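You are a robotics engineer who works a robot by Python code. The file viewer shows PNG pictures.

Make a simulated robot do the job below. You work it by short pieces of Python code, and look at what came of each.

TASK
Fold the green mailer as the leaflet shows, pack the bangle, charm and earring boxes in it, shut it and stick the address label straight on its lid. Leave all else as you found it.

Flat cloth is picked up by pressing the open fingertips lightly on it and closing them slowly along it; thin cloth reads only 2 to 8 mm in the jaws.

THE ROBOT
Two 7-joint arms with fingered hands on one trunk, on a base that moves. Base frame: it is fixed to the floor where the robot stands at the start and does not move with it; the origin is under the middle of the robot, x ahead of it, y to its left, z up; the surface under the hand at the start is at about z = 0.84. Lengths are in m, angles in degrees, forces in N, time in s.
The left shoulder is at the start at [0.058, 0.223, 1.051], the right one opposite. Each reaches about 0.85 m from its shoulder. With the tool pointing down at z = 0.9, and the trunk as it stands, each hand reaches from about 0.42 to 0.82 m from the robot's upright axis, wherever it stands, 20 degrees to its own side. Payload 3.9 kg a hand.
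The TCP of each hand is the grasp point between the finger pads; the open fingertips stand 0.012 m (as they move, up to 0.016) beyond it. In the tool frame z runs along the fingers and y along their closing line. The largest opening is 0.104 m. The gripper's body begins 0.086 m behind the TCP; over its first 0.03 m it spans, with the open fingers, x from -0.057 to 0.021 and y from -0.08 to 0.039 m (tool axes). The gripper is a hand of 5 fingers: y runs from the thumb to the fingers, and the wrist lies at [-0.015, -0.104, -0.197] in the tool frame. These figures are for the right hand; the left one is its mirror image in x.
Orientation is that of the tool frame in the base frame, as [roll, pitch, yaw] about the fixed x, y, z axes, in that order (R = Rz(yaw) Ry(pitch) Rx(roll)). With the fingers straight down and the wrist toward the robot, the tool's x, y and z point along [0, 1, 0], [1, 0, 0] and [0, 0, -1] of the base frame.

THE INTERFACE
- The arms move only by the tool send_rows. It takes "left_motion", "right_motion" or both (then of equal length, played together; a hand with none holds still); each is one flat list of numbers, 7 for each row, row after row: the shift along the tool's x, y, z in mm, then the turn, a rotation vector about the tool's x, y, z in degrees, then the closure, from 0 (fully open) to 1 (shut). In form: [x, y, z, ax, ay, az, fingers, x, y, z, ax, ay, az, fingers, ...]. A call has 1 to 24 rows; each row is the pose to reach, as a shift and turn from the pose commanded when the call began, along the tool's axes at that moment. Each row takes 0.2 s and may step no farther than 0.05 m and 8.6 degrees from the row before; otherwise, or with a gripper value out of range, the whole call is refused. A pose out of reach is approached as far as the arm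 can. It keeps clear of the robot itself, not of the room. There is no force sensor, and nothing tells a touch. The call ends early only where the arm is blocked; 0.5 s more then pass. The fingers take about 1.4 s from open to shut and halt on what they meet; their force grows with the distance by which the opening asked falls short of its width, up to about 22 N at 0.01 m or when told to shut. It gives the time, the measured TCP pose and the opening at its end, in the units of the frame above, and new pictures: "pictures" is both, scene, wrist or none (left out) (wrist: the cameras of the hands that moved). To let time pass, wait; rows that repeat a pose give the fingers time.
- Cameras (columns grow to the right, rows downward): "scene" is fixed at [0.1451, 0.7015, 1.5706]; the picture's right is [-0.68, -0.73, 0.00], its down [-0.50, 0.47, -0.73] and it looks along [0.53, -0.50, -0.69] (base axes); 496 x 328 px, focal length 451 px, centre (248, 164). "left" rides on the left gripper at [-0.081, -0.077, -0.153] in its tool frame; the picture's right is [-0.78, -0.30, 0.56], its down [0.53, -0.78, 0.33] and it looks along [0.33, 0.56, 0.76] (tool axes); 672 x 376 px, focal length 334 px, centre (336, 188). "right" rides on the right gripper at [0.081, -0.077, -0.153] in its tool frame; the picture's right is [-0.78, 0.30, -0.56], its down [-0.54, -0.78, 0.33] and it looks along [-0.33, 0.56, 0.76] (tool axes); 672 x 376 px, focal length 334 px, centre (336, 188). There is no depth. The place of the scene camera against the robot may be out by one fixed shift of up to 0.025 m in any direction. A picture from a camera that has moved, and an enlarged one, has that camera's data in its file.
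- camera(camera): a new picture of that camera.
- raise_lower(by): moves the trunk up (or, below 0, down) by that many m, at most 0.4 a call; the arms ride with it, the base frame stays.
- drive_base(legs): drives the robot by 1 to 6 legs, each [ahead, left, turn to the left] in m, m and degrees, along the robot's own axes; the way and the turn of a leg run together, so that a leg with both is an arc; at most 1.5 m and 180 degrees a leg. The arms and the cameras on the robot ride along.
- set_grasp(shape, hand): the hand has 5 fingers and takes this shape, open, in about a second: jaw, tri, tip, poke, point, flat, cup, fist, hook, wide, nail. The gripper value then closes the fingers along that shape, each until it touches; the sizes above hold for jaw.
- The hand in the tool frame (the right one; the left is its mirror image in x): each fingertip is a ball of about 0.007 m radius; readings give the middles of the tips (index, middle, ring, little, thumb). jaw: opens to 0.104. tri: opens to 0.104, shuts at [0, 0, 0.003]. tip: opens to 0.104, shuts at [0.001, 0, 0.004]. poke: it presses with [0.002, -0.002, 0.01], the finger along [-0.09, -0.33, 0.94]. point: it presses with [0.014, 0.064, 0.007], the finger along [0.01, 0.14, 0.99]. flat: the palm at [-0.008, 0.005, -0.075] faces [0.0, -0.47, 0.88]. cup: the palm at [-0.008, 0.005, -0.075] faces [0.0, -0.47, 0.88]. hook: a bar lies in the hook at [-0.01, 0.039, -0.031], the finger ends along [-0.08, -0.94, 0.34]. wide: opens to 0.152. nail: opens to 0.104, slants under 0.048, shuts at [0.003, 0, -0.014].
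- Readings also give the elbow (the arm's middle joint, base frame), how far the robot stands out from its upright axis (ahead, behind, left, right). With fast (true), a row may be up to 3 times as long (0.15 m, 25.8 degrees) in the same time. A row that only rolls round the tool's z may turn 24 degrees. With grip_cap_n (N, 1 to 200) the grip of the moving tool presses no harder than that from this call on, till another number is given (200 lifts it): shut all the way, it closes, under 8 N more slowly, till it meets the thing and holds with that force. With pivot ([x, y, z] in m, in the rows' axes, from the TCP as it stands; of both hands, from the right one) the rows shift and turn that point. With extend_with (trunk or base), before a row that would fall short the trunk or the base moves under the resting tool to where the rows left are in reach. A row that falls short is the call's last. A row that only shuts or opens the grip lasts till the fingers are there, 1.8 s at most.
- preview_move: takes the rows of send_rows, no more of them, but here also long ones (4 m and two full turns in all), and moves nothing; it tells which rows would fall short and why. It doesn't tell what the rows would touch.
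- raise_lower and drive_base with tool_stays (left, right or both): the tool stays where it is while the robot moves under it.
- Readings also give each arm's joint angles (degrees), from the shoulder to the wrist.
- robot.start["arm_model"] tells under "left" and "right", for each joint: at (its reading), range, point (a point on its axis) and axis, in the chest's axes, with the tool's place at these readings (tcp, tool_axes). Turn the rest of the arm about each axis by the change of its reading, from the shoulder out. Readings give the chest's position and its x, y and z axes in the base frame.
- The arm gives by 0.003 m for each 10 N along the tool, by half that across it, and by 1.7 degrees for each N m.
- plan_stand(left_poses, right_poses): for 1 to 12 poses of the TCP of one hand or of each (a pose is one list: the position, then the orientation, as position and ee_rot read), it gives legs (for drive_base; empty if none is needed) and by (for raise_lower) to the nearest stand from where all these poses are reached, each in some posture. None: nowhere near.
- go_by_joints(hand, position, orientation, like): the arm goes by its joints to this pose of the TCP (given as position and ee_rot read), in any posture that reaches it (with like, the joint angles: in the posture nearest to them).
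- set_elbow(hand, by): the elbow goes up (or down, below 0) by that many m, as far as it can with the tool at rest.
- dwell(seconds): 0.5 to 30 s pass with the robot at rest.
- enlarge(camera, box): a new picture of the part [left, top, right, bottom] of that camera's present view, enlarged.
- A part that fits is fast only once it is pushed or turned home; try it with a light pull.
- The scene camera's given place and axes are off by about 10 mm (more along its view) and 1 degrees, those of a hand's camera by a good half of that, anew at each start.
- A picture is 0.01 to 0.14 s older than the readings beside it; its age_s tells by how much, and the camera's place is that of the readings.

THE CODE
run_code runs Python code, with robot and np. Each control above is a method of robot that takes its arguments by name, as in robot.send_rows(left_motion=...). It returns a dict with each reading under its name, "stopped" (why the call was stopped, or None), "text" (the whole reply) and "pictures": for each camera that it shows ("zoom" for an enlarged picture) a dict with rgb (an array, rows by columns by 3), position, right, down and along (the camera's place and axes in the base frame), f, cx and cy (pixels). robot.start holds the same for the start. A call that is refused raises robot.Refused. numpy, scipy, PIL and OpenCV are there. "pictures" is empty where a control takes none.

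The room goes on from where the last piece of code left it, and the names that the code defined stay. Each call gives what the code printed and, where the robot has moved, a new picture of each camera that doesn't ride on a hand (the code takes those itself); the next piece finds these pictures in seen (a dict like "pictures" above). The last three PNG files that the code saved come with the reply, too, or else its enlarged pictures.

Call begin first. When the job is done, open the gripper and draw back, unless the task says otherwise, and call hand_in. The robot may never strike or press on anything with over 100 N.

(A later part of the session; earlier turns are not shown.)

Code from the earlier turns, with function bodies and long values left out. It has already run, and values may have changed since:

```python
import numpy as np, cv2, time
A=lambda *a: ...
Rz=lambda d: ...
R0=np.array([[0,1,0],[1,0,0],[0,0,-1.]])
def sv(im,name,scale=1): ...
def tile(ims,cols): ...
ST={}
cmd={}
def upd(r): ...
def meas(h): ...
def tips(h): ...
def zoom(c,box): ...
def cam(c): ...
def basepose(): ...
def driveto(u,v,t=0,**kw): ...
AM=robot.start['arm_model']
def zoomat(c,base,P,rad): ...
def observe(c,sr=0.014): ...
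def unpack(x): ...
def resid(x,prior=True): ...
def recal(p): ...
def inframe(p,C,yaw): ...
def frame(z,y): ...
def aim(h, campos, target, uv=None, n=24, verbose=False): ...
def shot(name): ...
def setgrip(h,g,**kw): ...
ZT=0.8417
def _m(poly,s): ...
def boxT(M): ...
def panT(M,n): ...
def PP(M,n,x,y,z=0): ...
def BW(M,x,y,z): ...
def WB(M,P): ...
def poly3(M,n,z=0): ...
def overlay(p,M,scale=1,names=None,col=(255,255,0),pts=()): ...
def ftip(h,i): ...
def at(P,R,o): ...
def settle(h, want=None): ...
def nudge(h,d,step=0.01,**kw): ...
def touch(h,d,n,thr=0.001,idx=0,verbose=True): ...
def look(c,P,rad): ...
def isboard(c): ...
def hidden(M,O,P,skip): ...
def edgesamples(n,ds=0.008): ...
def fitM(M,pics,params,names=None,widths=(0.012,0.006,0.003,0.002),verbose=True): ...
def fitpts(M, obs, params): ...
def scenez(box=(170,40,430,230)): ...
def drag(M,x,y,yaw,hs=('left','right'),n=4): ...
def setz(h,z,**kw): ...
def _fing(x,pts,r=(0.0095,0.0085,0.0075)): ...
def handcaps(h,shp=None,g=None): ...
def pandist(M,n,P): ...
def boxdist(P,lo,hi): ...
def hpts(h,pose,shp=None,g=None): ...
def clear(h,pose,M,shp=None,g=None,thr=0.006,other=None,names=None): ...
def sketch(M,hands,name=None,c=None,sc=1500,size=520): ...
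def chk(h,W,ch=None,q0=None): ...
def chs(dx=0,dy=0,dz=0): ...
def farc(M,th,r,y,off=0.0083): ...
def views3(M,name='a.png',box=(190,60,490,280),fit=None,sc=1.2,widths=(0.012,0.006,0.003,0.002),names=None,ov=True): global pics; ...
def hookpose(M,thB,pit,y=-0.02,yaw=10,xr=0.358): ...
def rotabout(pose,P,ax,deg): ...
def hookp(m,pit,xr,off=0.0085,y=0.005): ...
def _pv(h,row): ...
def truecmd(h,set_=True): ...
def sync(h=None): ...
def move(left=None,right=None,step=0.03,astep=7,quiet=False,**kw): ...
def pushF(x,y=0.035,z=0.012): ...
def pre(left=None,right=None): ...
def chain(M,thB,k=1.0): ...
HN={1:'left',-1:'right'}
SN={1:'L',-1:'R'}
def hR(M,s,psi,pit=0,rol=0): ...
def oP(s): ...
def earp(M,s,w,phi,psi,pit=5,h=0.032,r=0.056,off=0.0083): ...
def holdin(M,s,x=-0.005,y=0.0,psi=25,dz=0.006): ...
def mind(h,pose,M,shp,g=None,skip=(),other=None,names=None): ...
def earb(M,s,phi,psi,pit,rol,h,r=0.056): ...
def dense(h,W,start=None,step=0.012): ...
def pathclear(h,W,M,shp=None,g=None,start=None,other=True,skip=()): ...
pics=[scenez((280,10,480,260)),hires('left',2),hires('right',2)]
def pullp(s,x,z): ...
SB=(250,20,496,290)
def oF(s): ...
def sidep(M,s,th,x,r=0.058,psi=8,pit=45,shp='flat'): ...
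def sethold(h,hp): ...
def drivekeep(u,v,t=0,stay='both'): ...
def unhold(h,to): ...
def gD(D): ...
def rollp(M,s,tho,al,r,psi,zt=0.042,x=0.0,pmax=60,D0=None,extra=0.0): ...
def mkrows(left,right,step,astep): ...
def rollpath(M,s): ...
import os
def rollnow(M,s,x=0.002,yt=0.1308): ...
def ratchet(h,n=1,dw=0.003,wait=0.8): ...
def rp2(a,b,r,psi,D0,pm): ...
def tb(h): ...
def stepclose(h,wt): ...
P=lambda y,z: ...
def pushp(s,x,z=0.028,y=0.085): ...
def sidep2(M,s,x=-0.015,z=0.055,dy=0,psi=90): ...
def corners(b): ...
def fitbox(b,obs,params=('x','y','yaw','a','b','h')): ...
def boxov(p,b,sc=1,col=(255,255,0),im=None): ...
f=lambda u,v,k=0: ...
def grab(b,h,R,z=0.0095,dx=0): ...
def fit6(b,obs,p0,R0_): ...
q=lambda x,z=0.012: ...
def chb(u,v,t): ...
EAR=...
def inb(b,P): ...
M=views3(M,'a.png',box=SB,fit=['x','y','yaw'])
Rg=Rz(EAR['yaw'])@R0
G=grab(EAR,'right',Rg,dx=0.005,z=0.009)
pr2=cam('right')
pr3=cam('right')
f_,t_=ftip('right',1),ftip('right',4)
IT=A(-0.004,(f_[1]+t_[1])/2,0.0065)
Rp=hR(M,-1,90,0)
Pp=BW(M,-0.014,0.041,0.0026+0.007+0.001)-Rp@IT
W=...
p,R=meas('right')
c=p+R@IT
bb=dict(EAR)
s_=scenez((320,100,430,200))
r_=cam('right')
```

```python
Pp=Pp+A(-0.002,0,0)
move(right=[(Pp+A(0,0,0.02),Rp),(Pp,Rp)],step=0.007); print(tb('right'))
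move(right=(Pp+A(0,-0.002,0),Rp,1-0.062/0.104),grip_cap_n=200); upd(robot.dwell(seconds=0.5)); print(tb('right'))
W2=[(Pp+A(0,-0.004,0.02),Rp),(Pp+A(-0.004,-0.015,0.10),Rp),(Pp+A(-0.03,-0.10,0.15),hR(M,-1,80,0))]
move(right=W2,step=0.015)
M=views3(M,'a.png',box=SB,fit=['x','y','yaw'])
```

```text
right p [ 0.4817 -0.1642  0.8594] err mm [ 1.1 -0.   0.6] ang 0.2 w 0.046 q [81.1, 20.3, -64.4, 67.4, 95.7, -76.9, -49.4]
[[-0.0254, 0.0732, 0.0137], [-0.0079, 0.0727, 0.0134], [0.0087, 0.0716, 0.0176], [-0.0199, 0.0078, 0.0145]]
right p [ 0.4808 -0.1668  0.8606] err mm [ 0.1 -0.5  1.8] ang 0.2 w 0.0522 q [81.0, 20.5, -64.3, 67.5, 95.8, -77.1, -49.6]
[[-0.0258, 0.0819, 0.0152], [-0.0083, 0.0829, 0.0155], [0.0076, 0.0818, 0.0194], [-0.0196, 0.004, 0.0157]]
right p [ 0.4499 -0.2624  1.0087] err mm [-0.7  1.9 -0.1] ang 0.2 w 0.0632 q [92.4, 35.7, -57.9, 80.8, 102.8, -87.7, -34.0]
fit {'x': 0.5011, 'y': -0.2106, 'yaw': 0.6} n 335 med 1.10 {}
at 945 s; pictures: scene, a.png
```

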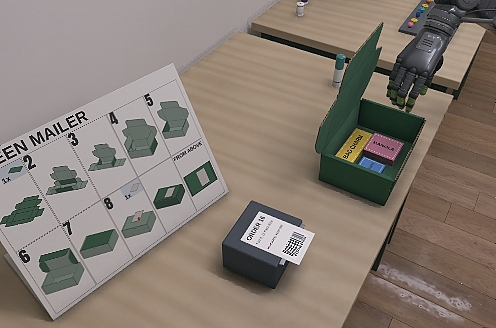

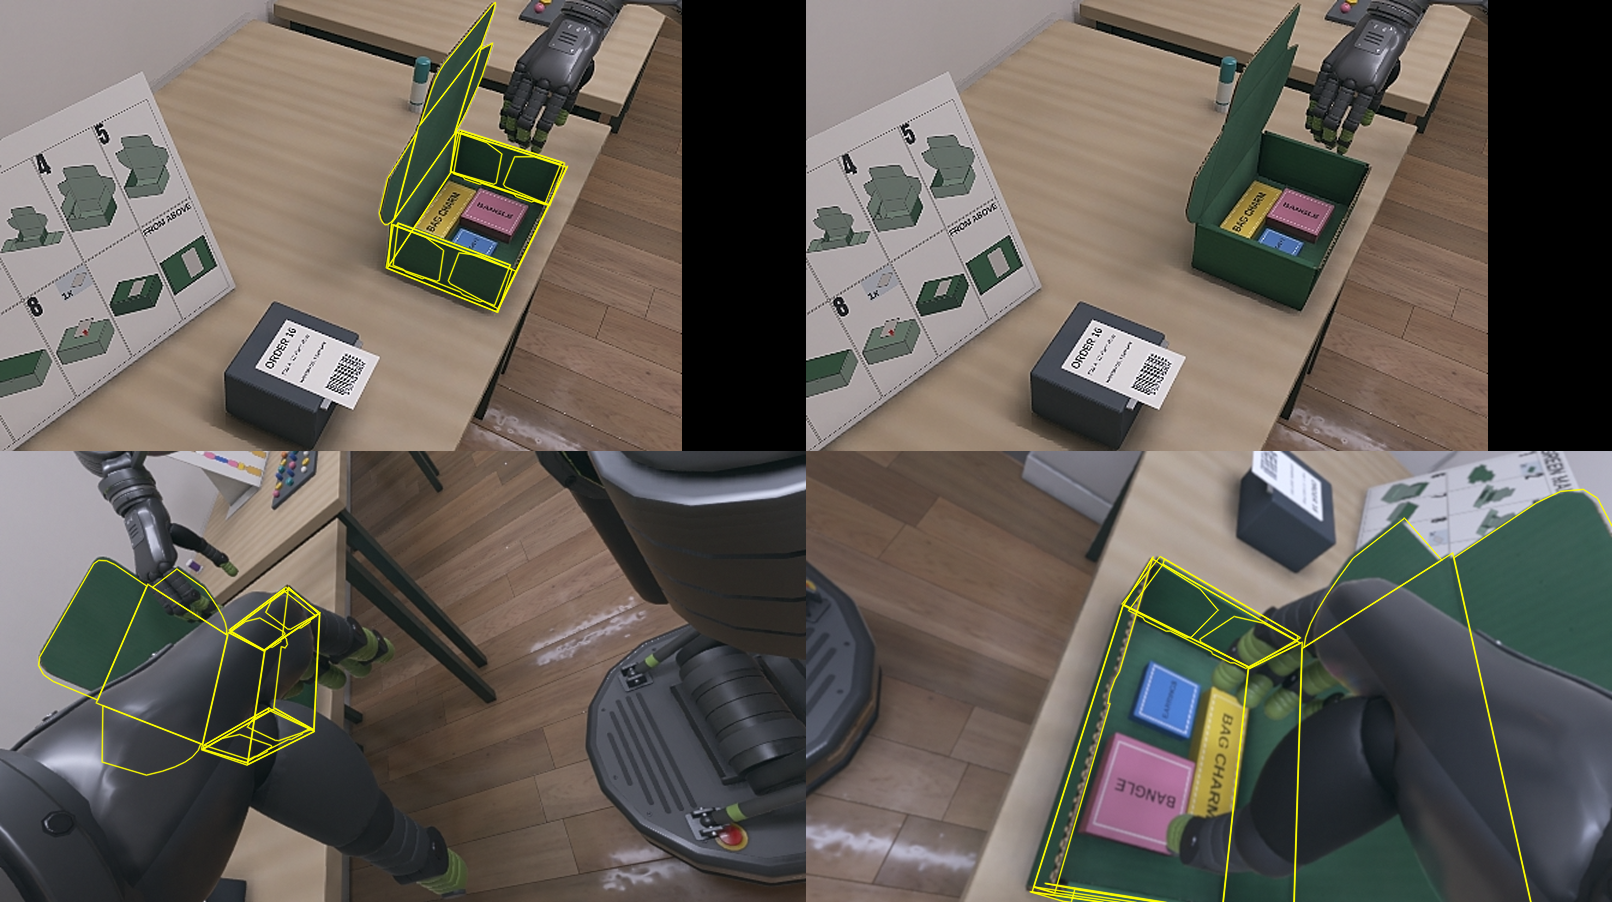

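```python
zl=zoom('scene',[20,190,240,320]); sv(zl,'b.png',2)
print(AM['left']['range'])
def touch(h,R,o,m,n,x,y,side=-1,shp='jaw',g=0.0,pen=0.0):
    # pose with tool point o over (x,y) of panel n, moved along the panel normal till the hand just touches
    Rn,t=panT(m,n); nv=Rn[:,2]*side; p0=PP(m,n,x,y,0)-R@np.array(o)
    P_,r_,N_=hpts(h,(p0,R),shp,g); s=0.06
    for _ in range(40):
        d=(pandist(m,n,P_+nv*s)-r_).min()
        if d<0.0001: break
        s-=d
    return (p0+nv*(s-pen),R)
oI=lambda s:A(-0.006*s,0.058,0.003)
def wingp(M,s,w,d=0.05,u=0.10,psi=-5,rol=72,pen=0.0):
    m=dict(M); m['w'+SN[s]]=w
    return touch(HN[s],hR(M,s,psi,0,rol),oI(s),m,'w'+SN[s],0.1537+u,s*(0.111+d),pen=pen),m
def tuckhold(M,s,y=0.045,d=0.02,psi=0,pit=0):
    R=hR(M,s,psi,pit); return at(PP(M,'tuck',0.3027+d,s*y,0),R,A(0,0,0.004))
ch_=chb(-0.10,-0.21,0)
Mh=dict(M); Mh['lid']=2; Mh['tuck']=2
for s in(1,-1):
    h=HN[s]; o=HN[-s]; th=tuckhold(Mh,-s); print(o,'hold',clear(o,th,Mh,'jaw',0.7,thr=0.008)); chk(o,[(th[0]+A(0,0,0.08),th[1]),th],ch_,q0=[90,40,-60,90,80,-85,20])
    oth=hpts(o,th,'jaw',1); Ws=[]
    for w in(0,30,60,90,115,140):
        p,m=wingp(Mh,s,w); Ws.append(p); print(w,np.round(WB(M,p[0]+p[1]@oI(s)),3),clear(h,p,m,'jaw',0,thr=0.012,other=oth))
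    chk(h,Ws,ch_,q0=[70,50,-50,90,100,-60,0])
sketch(m,[hpts(h,p,'jaw',0),oth],'a.png',c=BW(M,0,0,0.2),sc=900,size=500);
```

```text
[[-66.0, 170.0], [-23.0, 147.0], [-147.0, 147.0], [2.0, 144.0], [-164.0, 164.0], [-115.0, 115.0], [-172.0, 172.0]]
right hold {}
   [ 0.586 -0.255  1.173] [122.  -6. -71.  21.  67. -86.  25.] 
   [ 0.586 -0.255  1.093] [112.   5. -73.  46.  64. -85.  39.] 
0 [0.099 0.161 0.178] {'wL': 'idx1:0 idx2:5 idx0:7'}
30 [0.066 0.158 0.179] {'wL': 'idx2:-0 idx1:3 mid2:4'}
60 [0.044 0.143 0.18 ] {'wL': 'idx2:-0 mid2:5 idx1:9'}
90 [0.034 0.119 0.18 ] {'wL': 'idx2:-0 mid2:4 idx1:11'}
115 [0.035 0.097 0.18 ] {'wL': 'idx2:-0 mid2:3 idx1:11'}
140 [0.045 0.078 0.18 ] {'wL': 'idx2:0 mid2:2 mid1:7'}
   [ 0.54  -0.05   1.015] [ 67.  49. -47.  87. 101. -36.  47.] 
   [ 0.507 -0.052  1.016] [ 65.  54. -48.  96.  98. -33.  53.] 
   [ 0.486 -0.068  1.017] [ 64.  56. -49. 102.  92. -31.  61.] 
   [ 0.475 -0.092  1.017] [ 64.  55. -50. 106.  83. -30.  71.] 
   [ 0.477 -0.114  1.017] [ 65.  52. -51. 106.  77. -31.  77.] 
   [ 0.487 -0.133  1.017] [ 66.  48. -52. 104.  73. -32.  79.] 
left hold {}
   [ 0.585 -0.165  1.173] [122.  -5. -71.  23.  66. -86.  26.] 
   [ 0.585 -0.165  1.093] [112.   6. -73.  47.  64. -85.  39.] 
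0 [ 0.099 -0.161  0.178] {'wR': 'idx1:0 idx2:5 idx0:7'}
30 [ 0.066 -0.158  0.179] {'wR': 'idx2:-0 idx1:3 mid2:4'}
60 [ 0.044 -0.143  0.18 ] {'wR': 'idx2:0 mid2:5 idx1:9'}
90 [ 0.034 -0.119  0.18 ] {'wR': 'idx2:-0 mid2:4 idx1:11'}
115 [ 0.035 -0.097  0.18 ] {'wR': 'idx2:-0 mid2:3 idx1:11'}
140 [ 0.045 -0.078  0.18 ] {'wR': 'idx2:-0 mid2:2 mid1:7'}
   [ 0.544 -0.371  1.015] [ 67.  48. -47.  86. 102. -37.  46.] 
   [ 0.51  -0.369  1.016] [ 65.  53. -48.  95.  99. -34.  52.] 
   [ 0.489 -0.354  1.017] [ 64.  56. -49. 101.  93. -32.  60.] 
   [ 0.478 -0.33   1.017] [ 65.  55. -50. 105.  85. -31.  69.] 
   [ 0.479 -0.308  1.017] [ 65.  52. -51. 105.  78. -31.  75.] 
   [ 0.489 -0.288  1.017] [ 67.  48. -52. 104.  74. -32.  78.]
at 945 s; pictures: b.png, a.png
```

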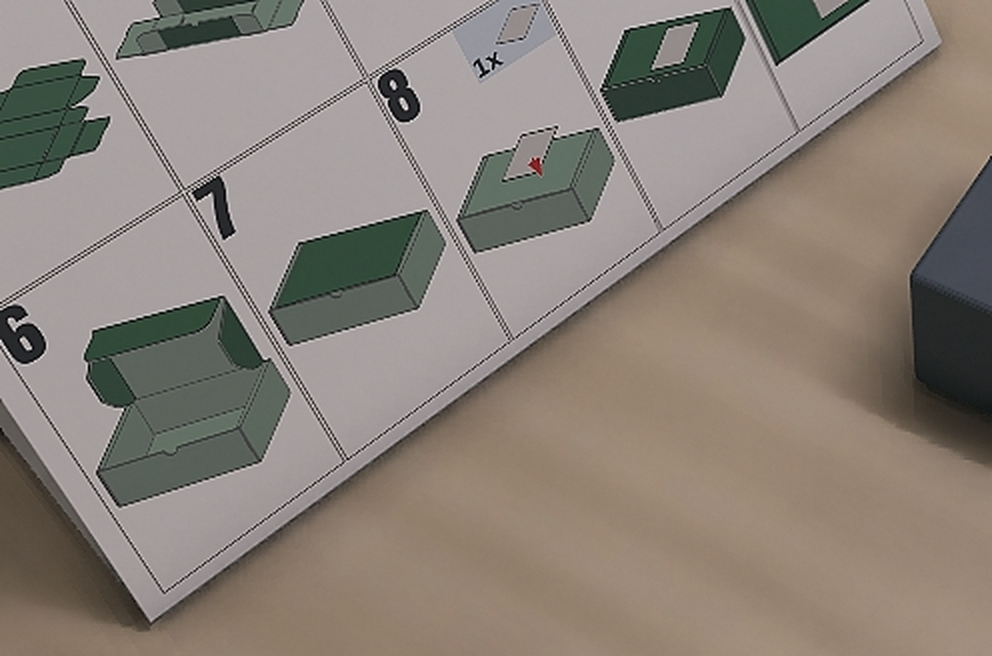

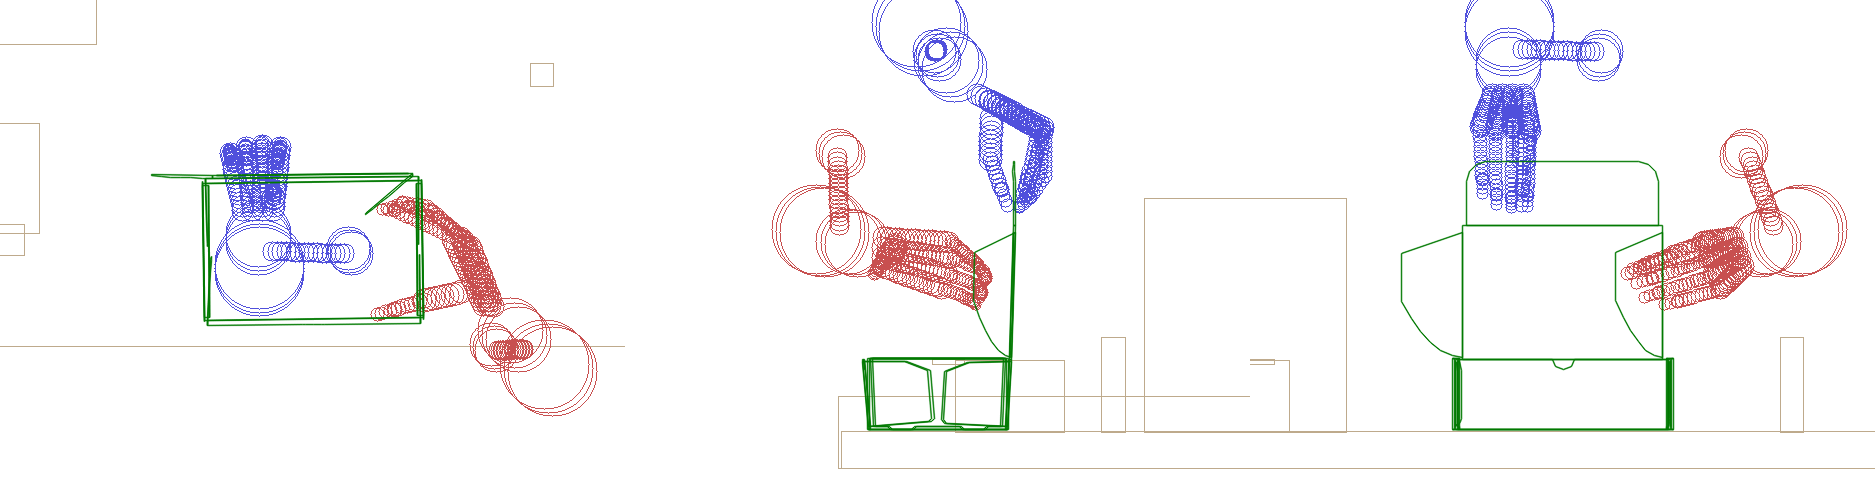

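```python
b=basepose()
Wr=[(BW(M,-0.10,-0.12,0.22),hR(M,-1,40,0),0.45)]
Wl=[(A(b[0]+0.36,b[1]+0.27,1.06),hR(M,1,55,5),0),(A(b[0]+0.45,b[1]+0.27,1.05),hR(M,1,20,0,30),0)]
pre(left=Wl,right=Wr); move(left=Wl,right=Wr)
driveto(-0.065,-0.21,0)
M=views3(M,'a.png',box=SB,fit=['x','y','yaw','B','lid','F','tuck','wL','wR'])
th=tuckhold(M,-1,psi=5,pit=0)
W=[(BW(M,-0.04,-0.07,0.34),hR(M,-1,15,10)),(th[0]+A(0,0,0.072),th[1]),(th[0]+A(0,0,0.03),th[1]),th]
pathclear('right',W,M,g=0.45); chk('right',W); pre(right=W)
```

```text
left p [0.3607 0.1404 1.0509] err mm [0.2 0.4 0.9] ang 0.2 w 0.1025 q [83.2, 74.0, -48.3, 105.7, 110.2, -74.5, 23.8]
right p [ 0.4038 -0.3325  1.0624] err mm [ 1.5 -0.8  0.7] ang 0.1 w 0.0576 q [97.2, 52.6, -56.1, 104.3, 91.0, -86.5, 11.6]
left true-cmd mm [ 0.6 -1.   0.3] deg 0.09
right true-cmd mm [ 0.1 -0.2  0.1] deg 0.07
base [-0.0642 -0.2122  0.2   ] None
fit {'x': 0.5007, 'y': -0.2093, 'yaw': 0.7, 'B': 85.5, 'lid': 9.0, 'F': 85.4, 'tuck': 2.3, 'wL': 0.6, 'wR': 1.3} n 395 med 0.93 {'F': 45, 'B': 0, 'lid': 0, 'tuck': 42, 'wL': 45, 'wR': 29}
path clearance 19.4 mm tuck th0
   [ 0.462 -0.28   1.182] [115.  27. -62.  94.  72. -95.  48.] 
   [ 0.569 -0.253  1.165] [118.   8. -69.  53.  68. -92.  37.] 
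   [ 0.569 -0.253  1.123] [113.  11. -70.  61.  67. -91.  41.] 
   [ 0.569 -0.253  1.093] [110.  13. -71.  66.  65. -89.  44.]
at 951 s; pictures: scene, a.png
```

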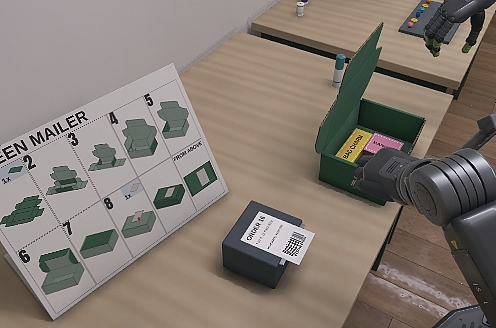

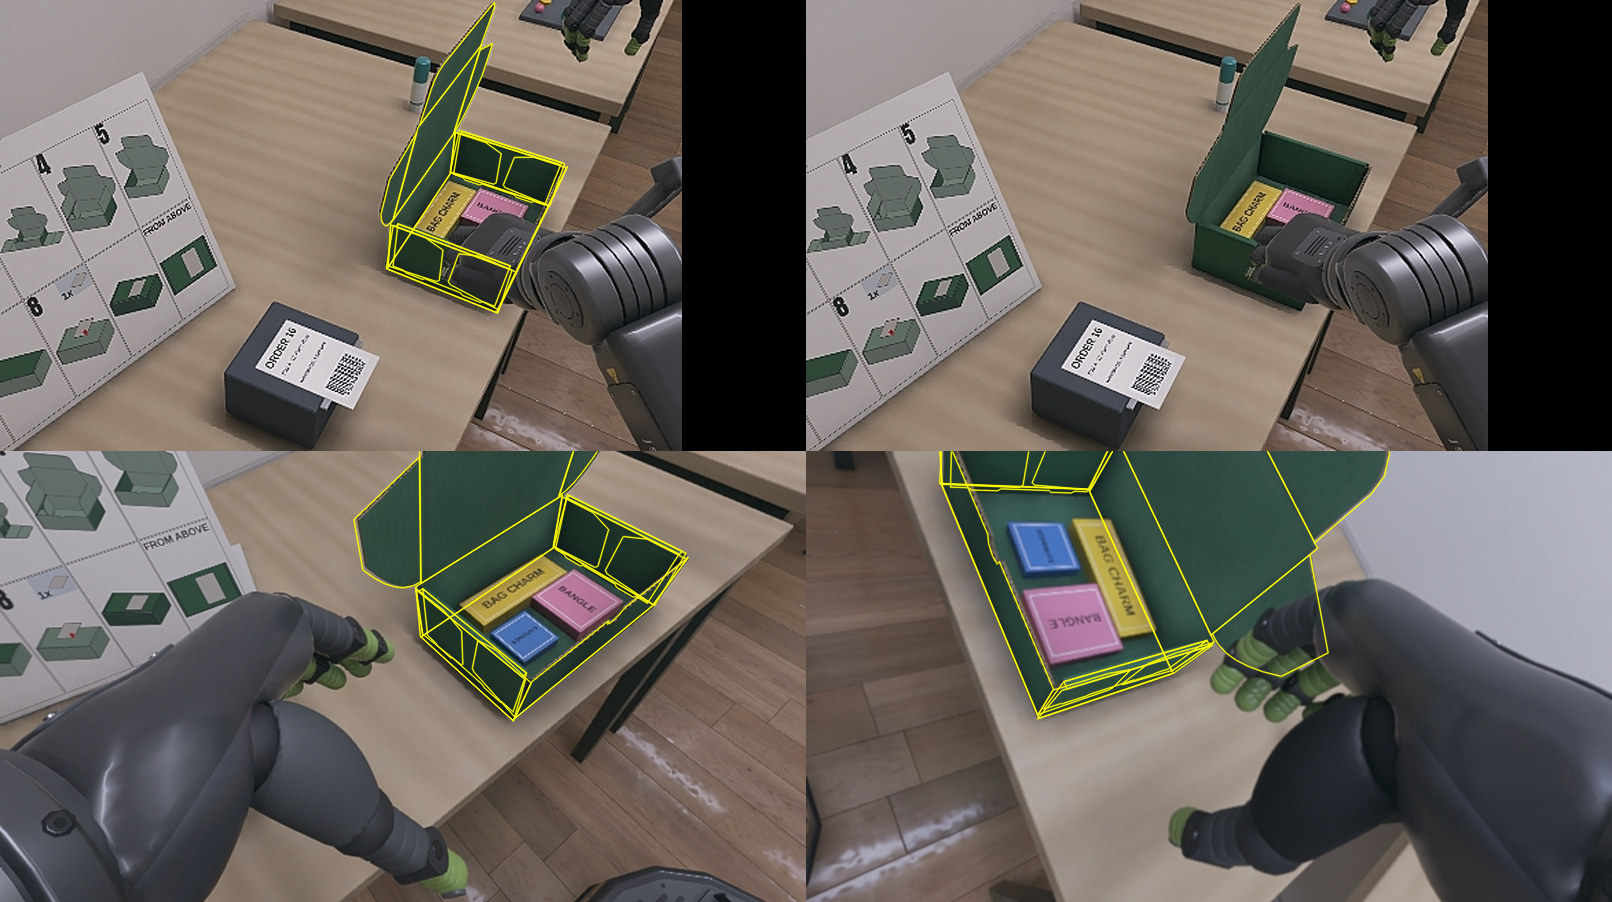

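```python
th=tuckhold(M,-1,psi=0,pit=-3)
W=[(BW(M,-0.04,-0.07,0.34),hR(M,-1,15,10)),(th[0]+A(0,0,0.072),th[1]),(th[0]+A(0,0,0.03),th[1]),th]
pathclear('right',W,M,g=0.45); pre(right=W); move(right=W,step=0.025); print(tb('right'))
setgrip('right',1,grip_cap_n=6); upd(robot.dwell(seconds=1.0)); print(ST['right_width'],tb('right'))
Mh=dict(M); Mh['lid']=4; Mh['tuck']=1; th2=tuckhold(Mh,-1,psi=0,pit=0)
move(right=(th2[0]+A(0,0,th[0][2]-th2[0][2]),th2[1]),step=0.005,astep=2); print(tb('right'))
M=views3(Mh,'a.png',box=SB,fit=['x','y','yaw','B','lid','tuck','wL','wR'])
```

```text
path clearance 17.0 mm tuck th0
right p [ 0.5687 -0.2526  1.0914] err mm [-0.9  0.8 -1.3] ang 0.4 w 0.0572 q [110.9, 10.9, -71.5, 61.7, 65.9, -92.5, 46.5]
[[0.1037, -0.0385, 0.2429], [0.1023, -0.0547, 0.2428], [0.1039, -0.0707, 0.2464], [0.0303, -0.044, 0.2485]]
0.0 [[0.0725, -0.0388, 0.2459], [0.0729, -0.0546, 0.2474], [0.0713, -0.0724, 0.2509], [0.0577, -0.0442, 0.2491]]
right p [ 0.5829 -0.2541  1.0931] err mm [-1.5 -0.8  0.4] ang 0.4 w 0.0 q [110.7, 10.7, -71.9, 60.8, 63.8, -89.6, 45.7]
[[0.0862, -0.0402, 0.248], [0.0869, -0.0556, 0.2476], [0.0852, -0.0735, 0.251], [0.0716, -0.0454, 0.2485]]
fit {'x': 0.5003, 'y': -0.21, 'yaw': 0.5, 'B': 84.7, 'lid': 5.5, 'tuck': 2.2, 'wL': 2.4, 'wR': 1.0} n 392 med 1.02 {'B': 0, 'lid': 0, 'tuck': 57, 'wL': 49, 'wR': 44}
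at 960 s; pictures: scene, a.png
```

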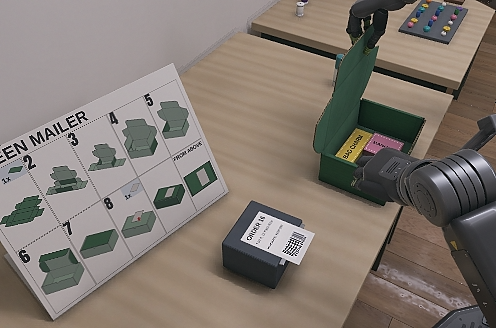

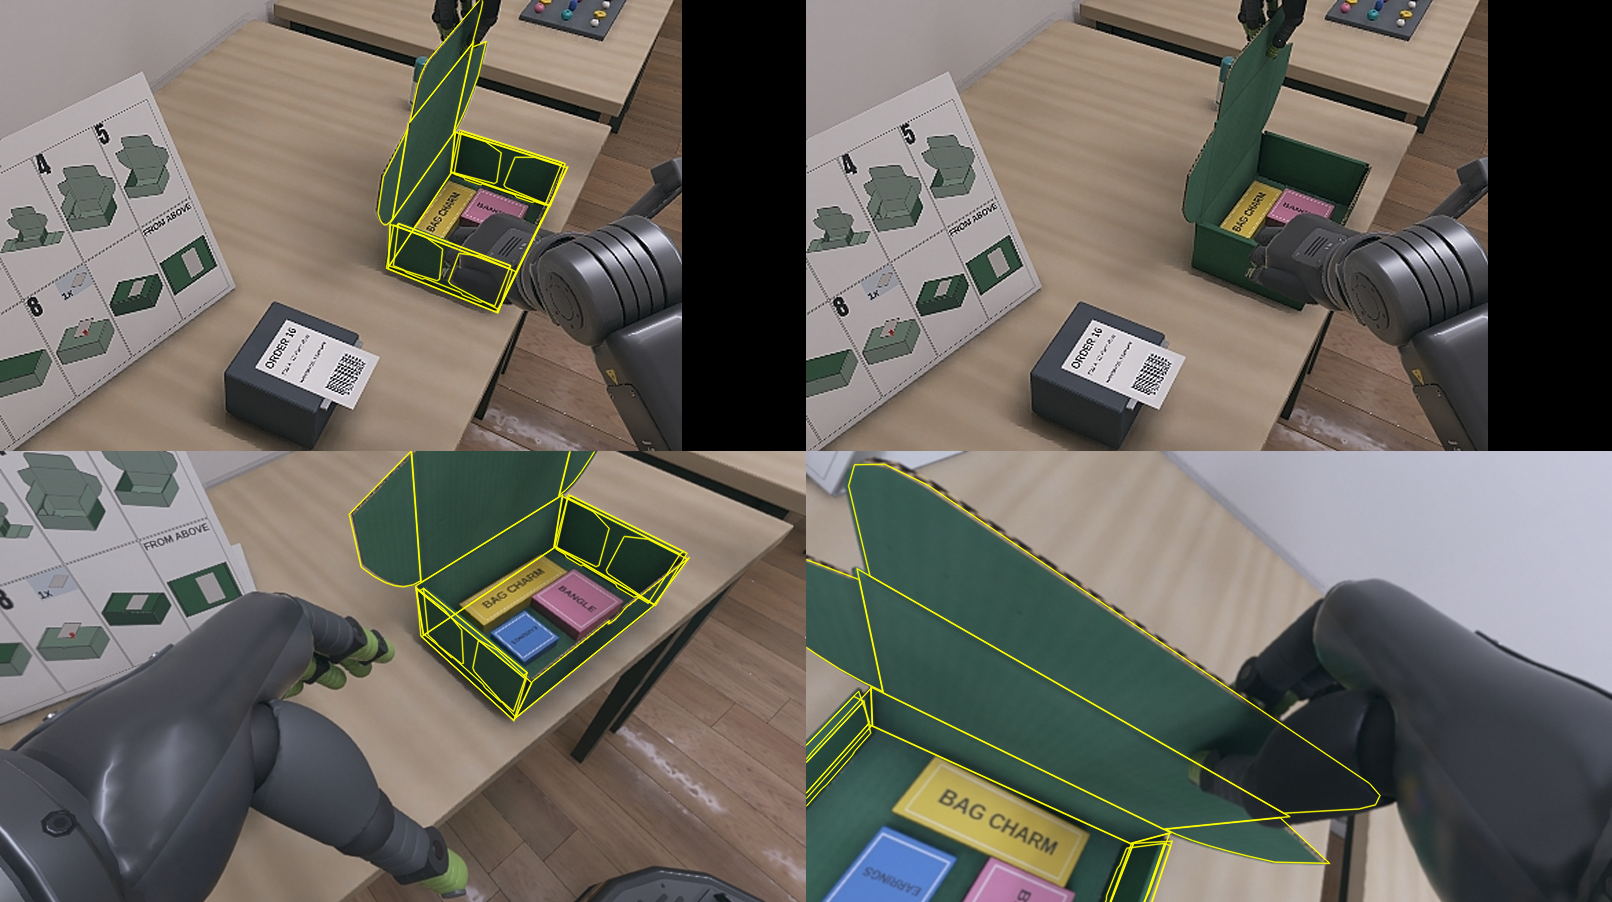

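```python
s=1; h='left'
WP={w:wingp(M,s,w) for w in(0,15,30,45,60,75,90,105,120,130,135,140,145)}
p0,R_=WP[0][0]
AP=[(p0+A(-0.06,0.10,0.03),R_),(p0+A(0.008,0.06,0.005),R_),(p0+A(0.008,0.0,0),R_)]
pathclear(h,AP,M); pre(left=AP+[WP[w][0] for w in WP])
move(left=AP,step=0.02); move(left=[WP[w][0] for w in(0,15,30,45,60,75,90)],step=0.008)
m=views3(WP[90][1],'a.png',box=SB,fit=['wL'])
```

```text
path clearance 9.9 mm wL idx1
left p [ 0.5487 -0.0489  1.0138] err mm [ 1.8  0.1 -1.6] ang 0.3 w 0.1025 q [74.4, 57.4, -61.4, 94.2, 107.8, -27.2, 48.8]
left p [ 0.4749 -0.0885  1.0149] err mm [ 0.8  2.8 -0.3] ang 0.8 w 0.1037 q [76.5, 65.0, -68.3, 114.3, 77.7, -20.2, 84.2]
fit {'wL': 91.8} n 114 med 1.97 {'wL': 6}
at 967 s; pictures: scene, a.png
```

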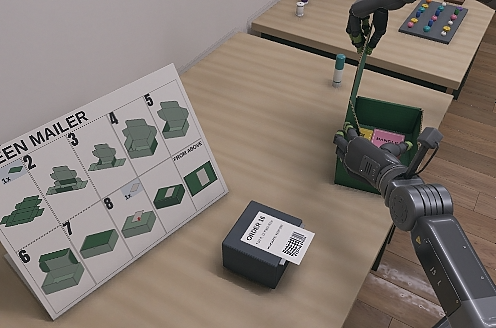

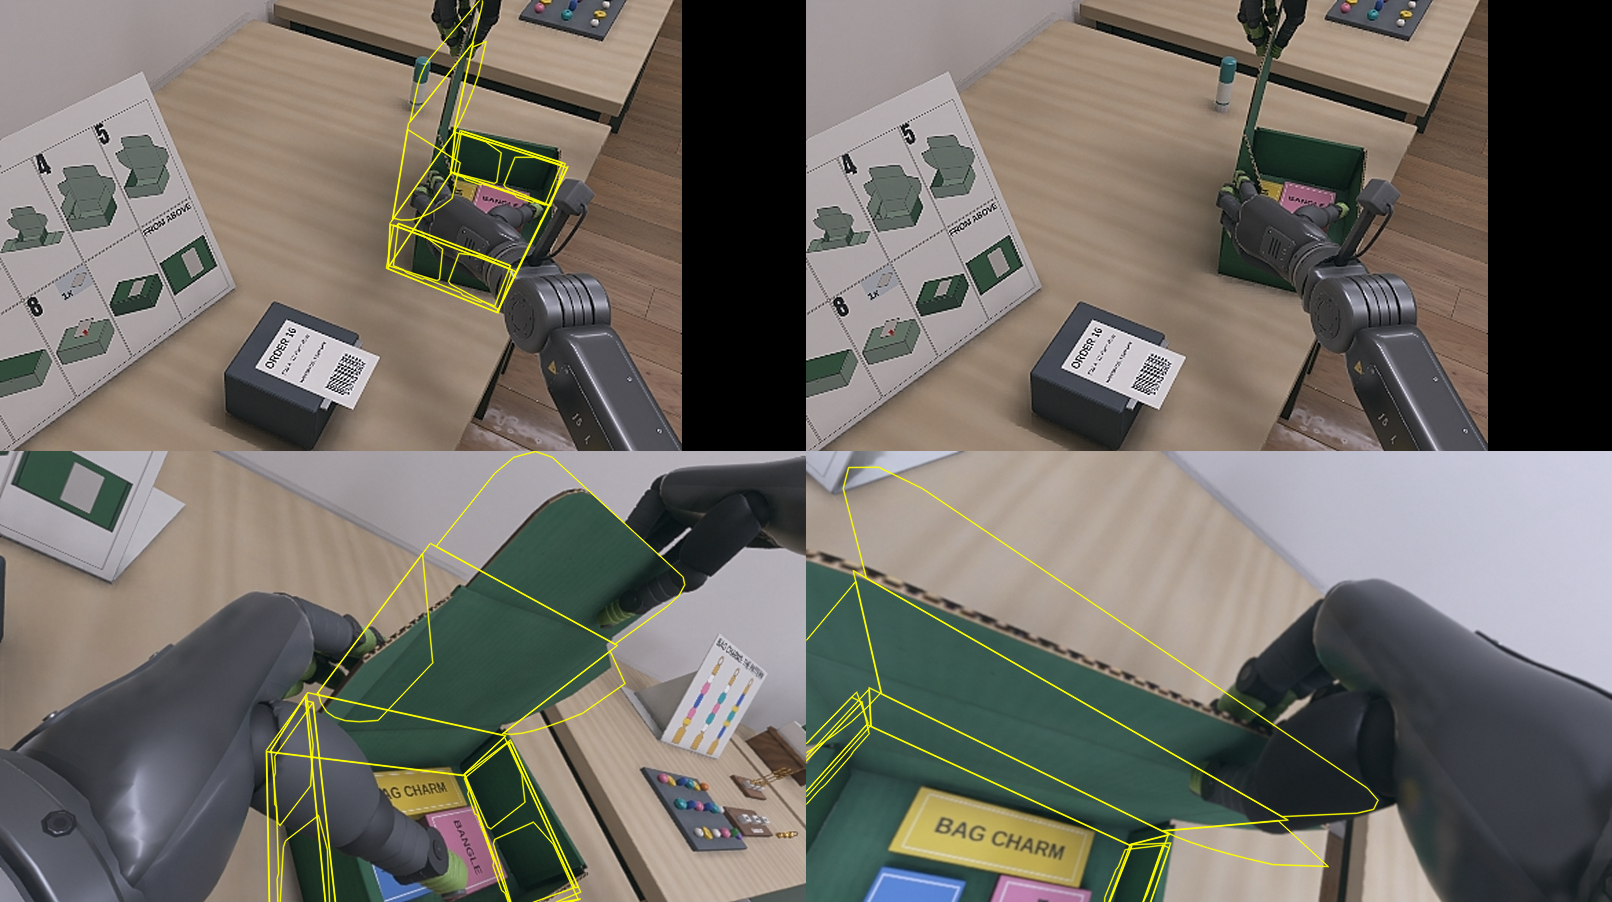

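```python
m=dict(M); m.update(yaw=11.5,x=M['x']-0.012,y=M['y']-0.018,wL=55)
S=lambda u,v:(u/(1.2*376/328),v/(1.2*376/328))
m=fitpts(m,[(pics[0],*S(1219-806,272),'base',0.0775,0.1228),(pics[0],*S(1255-806,128),'oR',0.0775,-0.2),(pics[0],*S(1364-806,148),'oR',-0.0775,-0.2),(pics[1],460/1.2,(587-451)/1.2,'lid',0.3027,0.111),(pics[1],612/1.2,(648-451)/1.2,'lid',0.3027,-0.111)],['x','y','yaw','lid'])
m=views3(m,'a.png',box=SB,fit=['x','y','yaw','lid','tuck','wL','B','F'])
print(np.round(WB(m,tips('left')),3),np.round(WB(m,tips('right')),4),ST['right_width'])
```

```text
fitpts {'x': 0.4925, 'y': -0.2293, 'yaw': 12.1, 'lid': 9.2} [4.6 3.  0.9 2.2 5. ]
fit {'x': 0.4913, 'y': -0.2225, 'yaw': 12.6, 'lid': 6.5, 'tuck': 4.1, 'wL': 48.3, 'B': 86.1, 'F': 87.0} n 280 med 0.97 {'F': 27, 'B': 0, 'lid': 0, 'tuck': 46, 'wL': 4}
[[ 0.071  0.124  0.178]
 [ 0.072  0.127  0.162]
 [ 0.073  0.136  0.147]
 [ 0.074  0.16   0.139]
 [-0.046  0.139  0.172]] [[ 0.085  -0.0458  0.2483]
 [ 0.0865 -0.0626  0.2491]
 [ 0.0837 -0.0804  0.251 ]
 [ 0.0815 -0.0966  0.2633]
 [ 0.0699 -0.0521  0.2484]] 0.0
at 967 s; pictures: a.png
```

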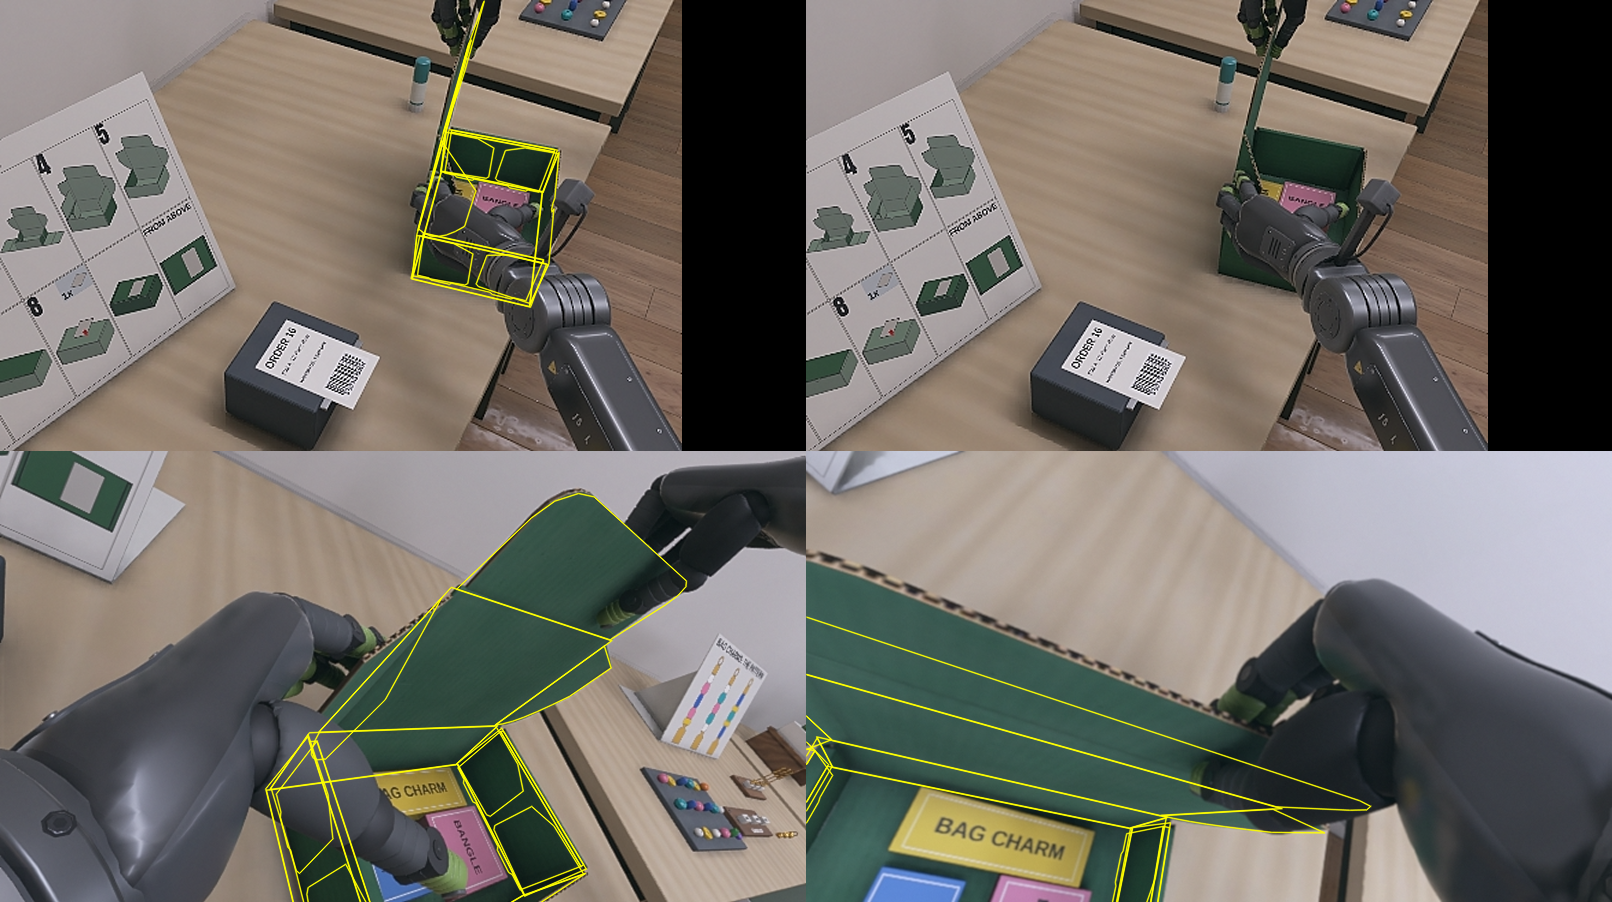

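```python
M=m; M['wL']=20
p,R_=cmd['left']; Rb=Rz(M['yaw'])
move(left=[(p+Rb@A(0.02,0.005,0),R_),(p+Rb@A(0.035,0.03,0),R_),(p+Rb@A(0.035,0.08,0),R_)],step=0.01)
setgrip('right',0.55,grip_cap_n=200); upd(robot.dwell(seconds=0.5))
M['wL']=5
M=views3(M,'a.png',box=SB,fit=['x','y','yaw','lid','tuck','wL','wR','B','F'])
```

```text
left p [ 0.4905 -0.0041  1.0152] err mm [-0.3  1.5 -0. ] ang 0.2 w 0.1032 q [67.2, 69.9, -56.3, 104.2, 116.7, -26.2, 42.5]
fit {'x': 0.4828, 'y': -0.2147, 'yaw': 13.1, 'lid': 7.9, 'tuck': -8.1, 'wL': 4.7, 'wR': 1.6, 'B': 86.0, 'F': 93.3} n 220 med 0.96 {'F': 19, 'B': 0, 'lid': 0, 'tuck': 37, 'wL': 17, 'wR': 30}
at 972 s; pictures: scene, a.png
```

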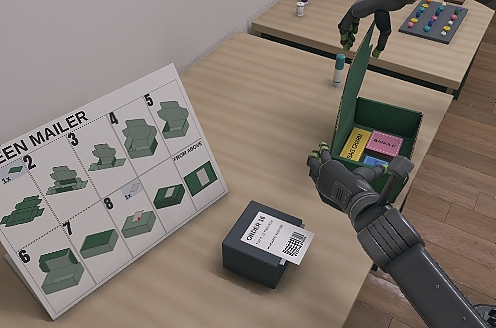

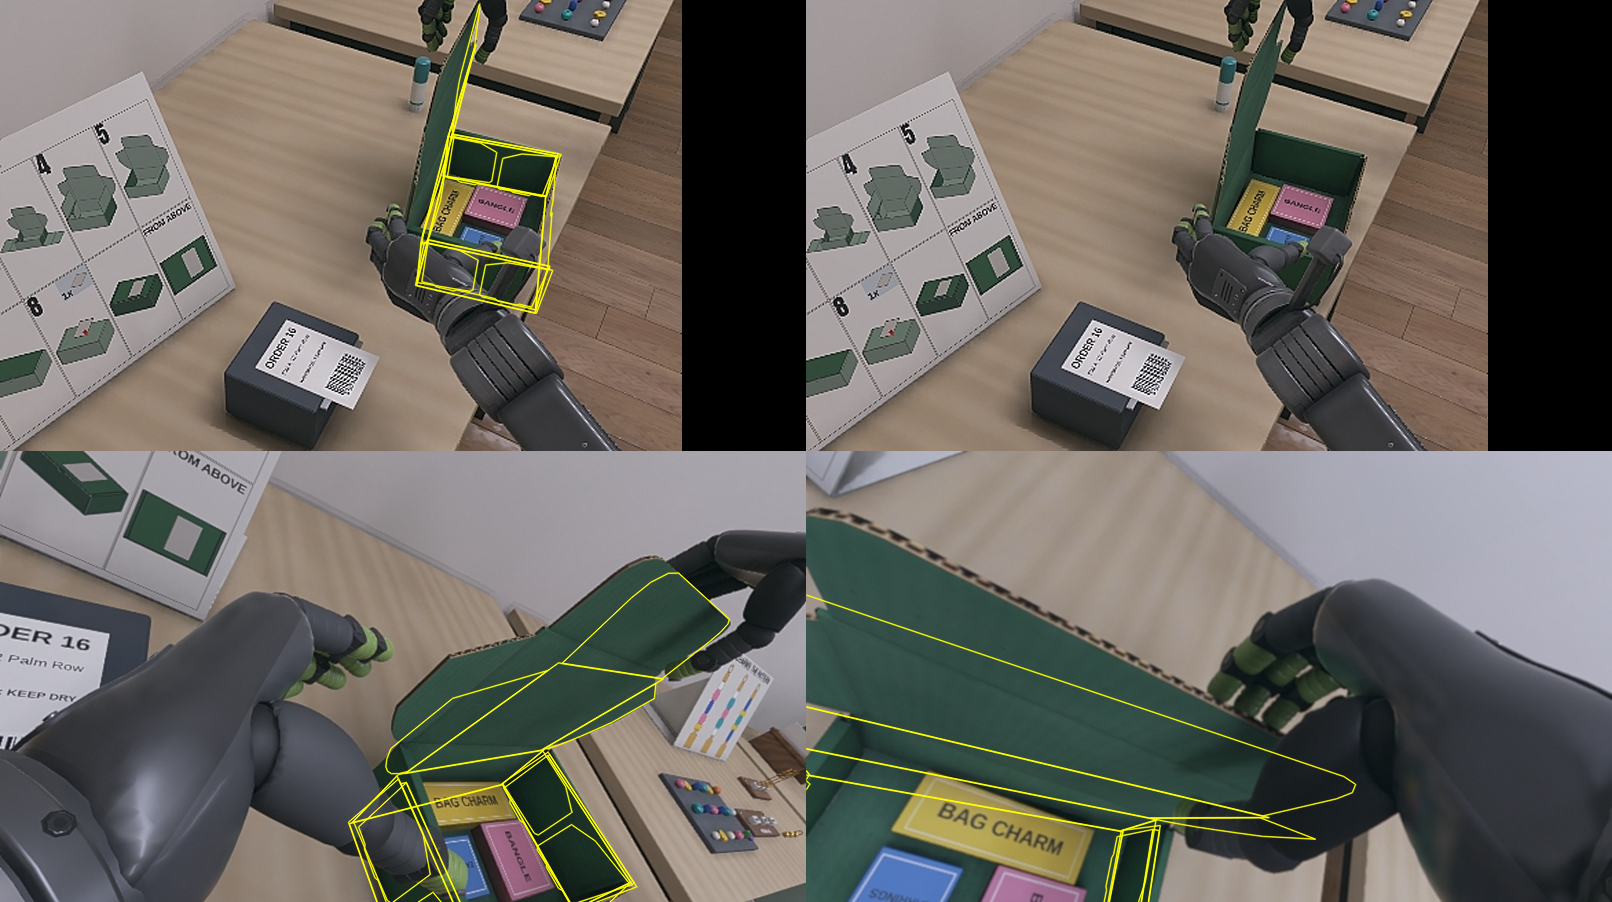

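```python
m=dict(M); m.update(yaw=8,tuck=3,F=86,wL=15,lid=8)
Lq=lambda u,v:(u/1.2,(v-451)/1.2); Rq_=lambda u,v:((u-806)/1.2,(v-451)/1.2)
m=fitpts(m,[(pics[0],*S(1256-806,129),'oR',0.0775,-0.2),(pics[0],*S(1364-806,153),'oR',-0.0775,-0.2),(pics[1],541/1.2,(630-451)/1.2,'lid',0.3027,0.111),(pics[2],*Rq_(823,610),'lid',0.3027,0.111),(pics[1],*Lq(447,657),'wL',0.272,0.179),(pics[1],*Lq(634,885),'oR',-0.0775,-0.2),(pics[1],*Lq(552,749),'oR',0.0775,-0.2)],['x','y','yaw','lid','wL'])
M=views3(m,'a.png',box=SB,fit=['x','y','yaw','lid','tuck','wL','wR','B','F'],widths=(0.008,0.004,0.003,0.002))
```

```text
fitpts {'x': 0.5002, 'y': -0.2191, 'yaw': 7.0, 'lid': 6.3, 'wL': 12.1} [2.8 1.  2.2 2.3 0.5 1.7 0.7]
fit {'x': 0.4997, 'y': -0.2193, 'yaw': 7.5, 'lid': 7.1, 'tuck': 1.4, 'wL': 12.4, 'wR': 0.9, 'B': 85.1, 'F': 87.3} n 386 med 1.00 {'F': 24, 'B': 0, 'lid': 0, 'tuck': 87, 'wL': 26, 'wR': 40}
at 972 s; pictures: a.png
```

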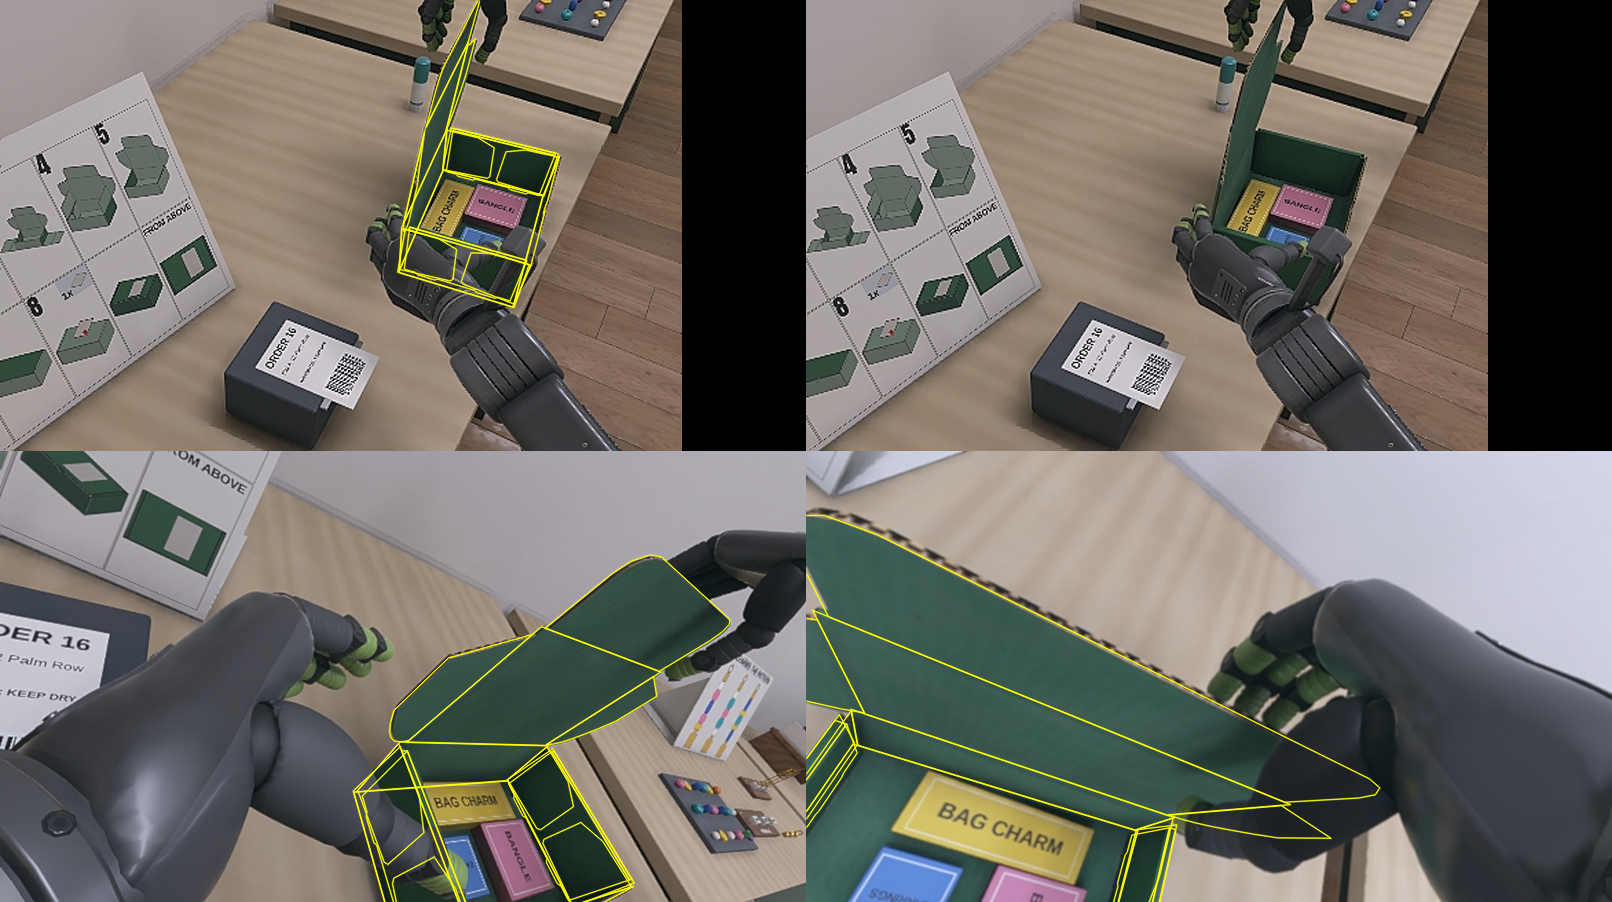

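```python
Pc=BW(M,0.078,0.12,0.081)
z1=zoom('left',[290,215,390,271]); z2=look('scene',Pc,0.04); z3=look('right',BW(M,0.078,-0.12,0.081),0.03)
sv(tile([z1,overlay(z1,M,1,names=['wL','oL','sL','B','lid']),z2,z3],2),'a.png',1.2)
```

```text
at 972 s; pictures: a.png
```

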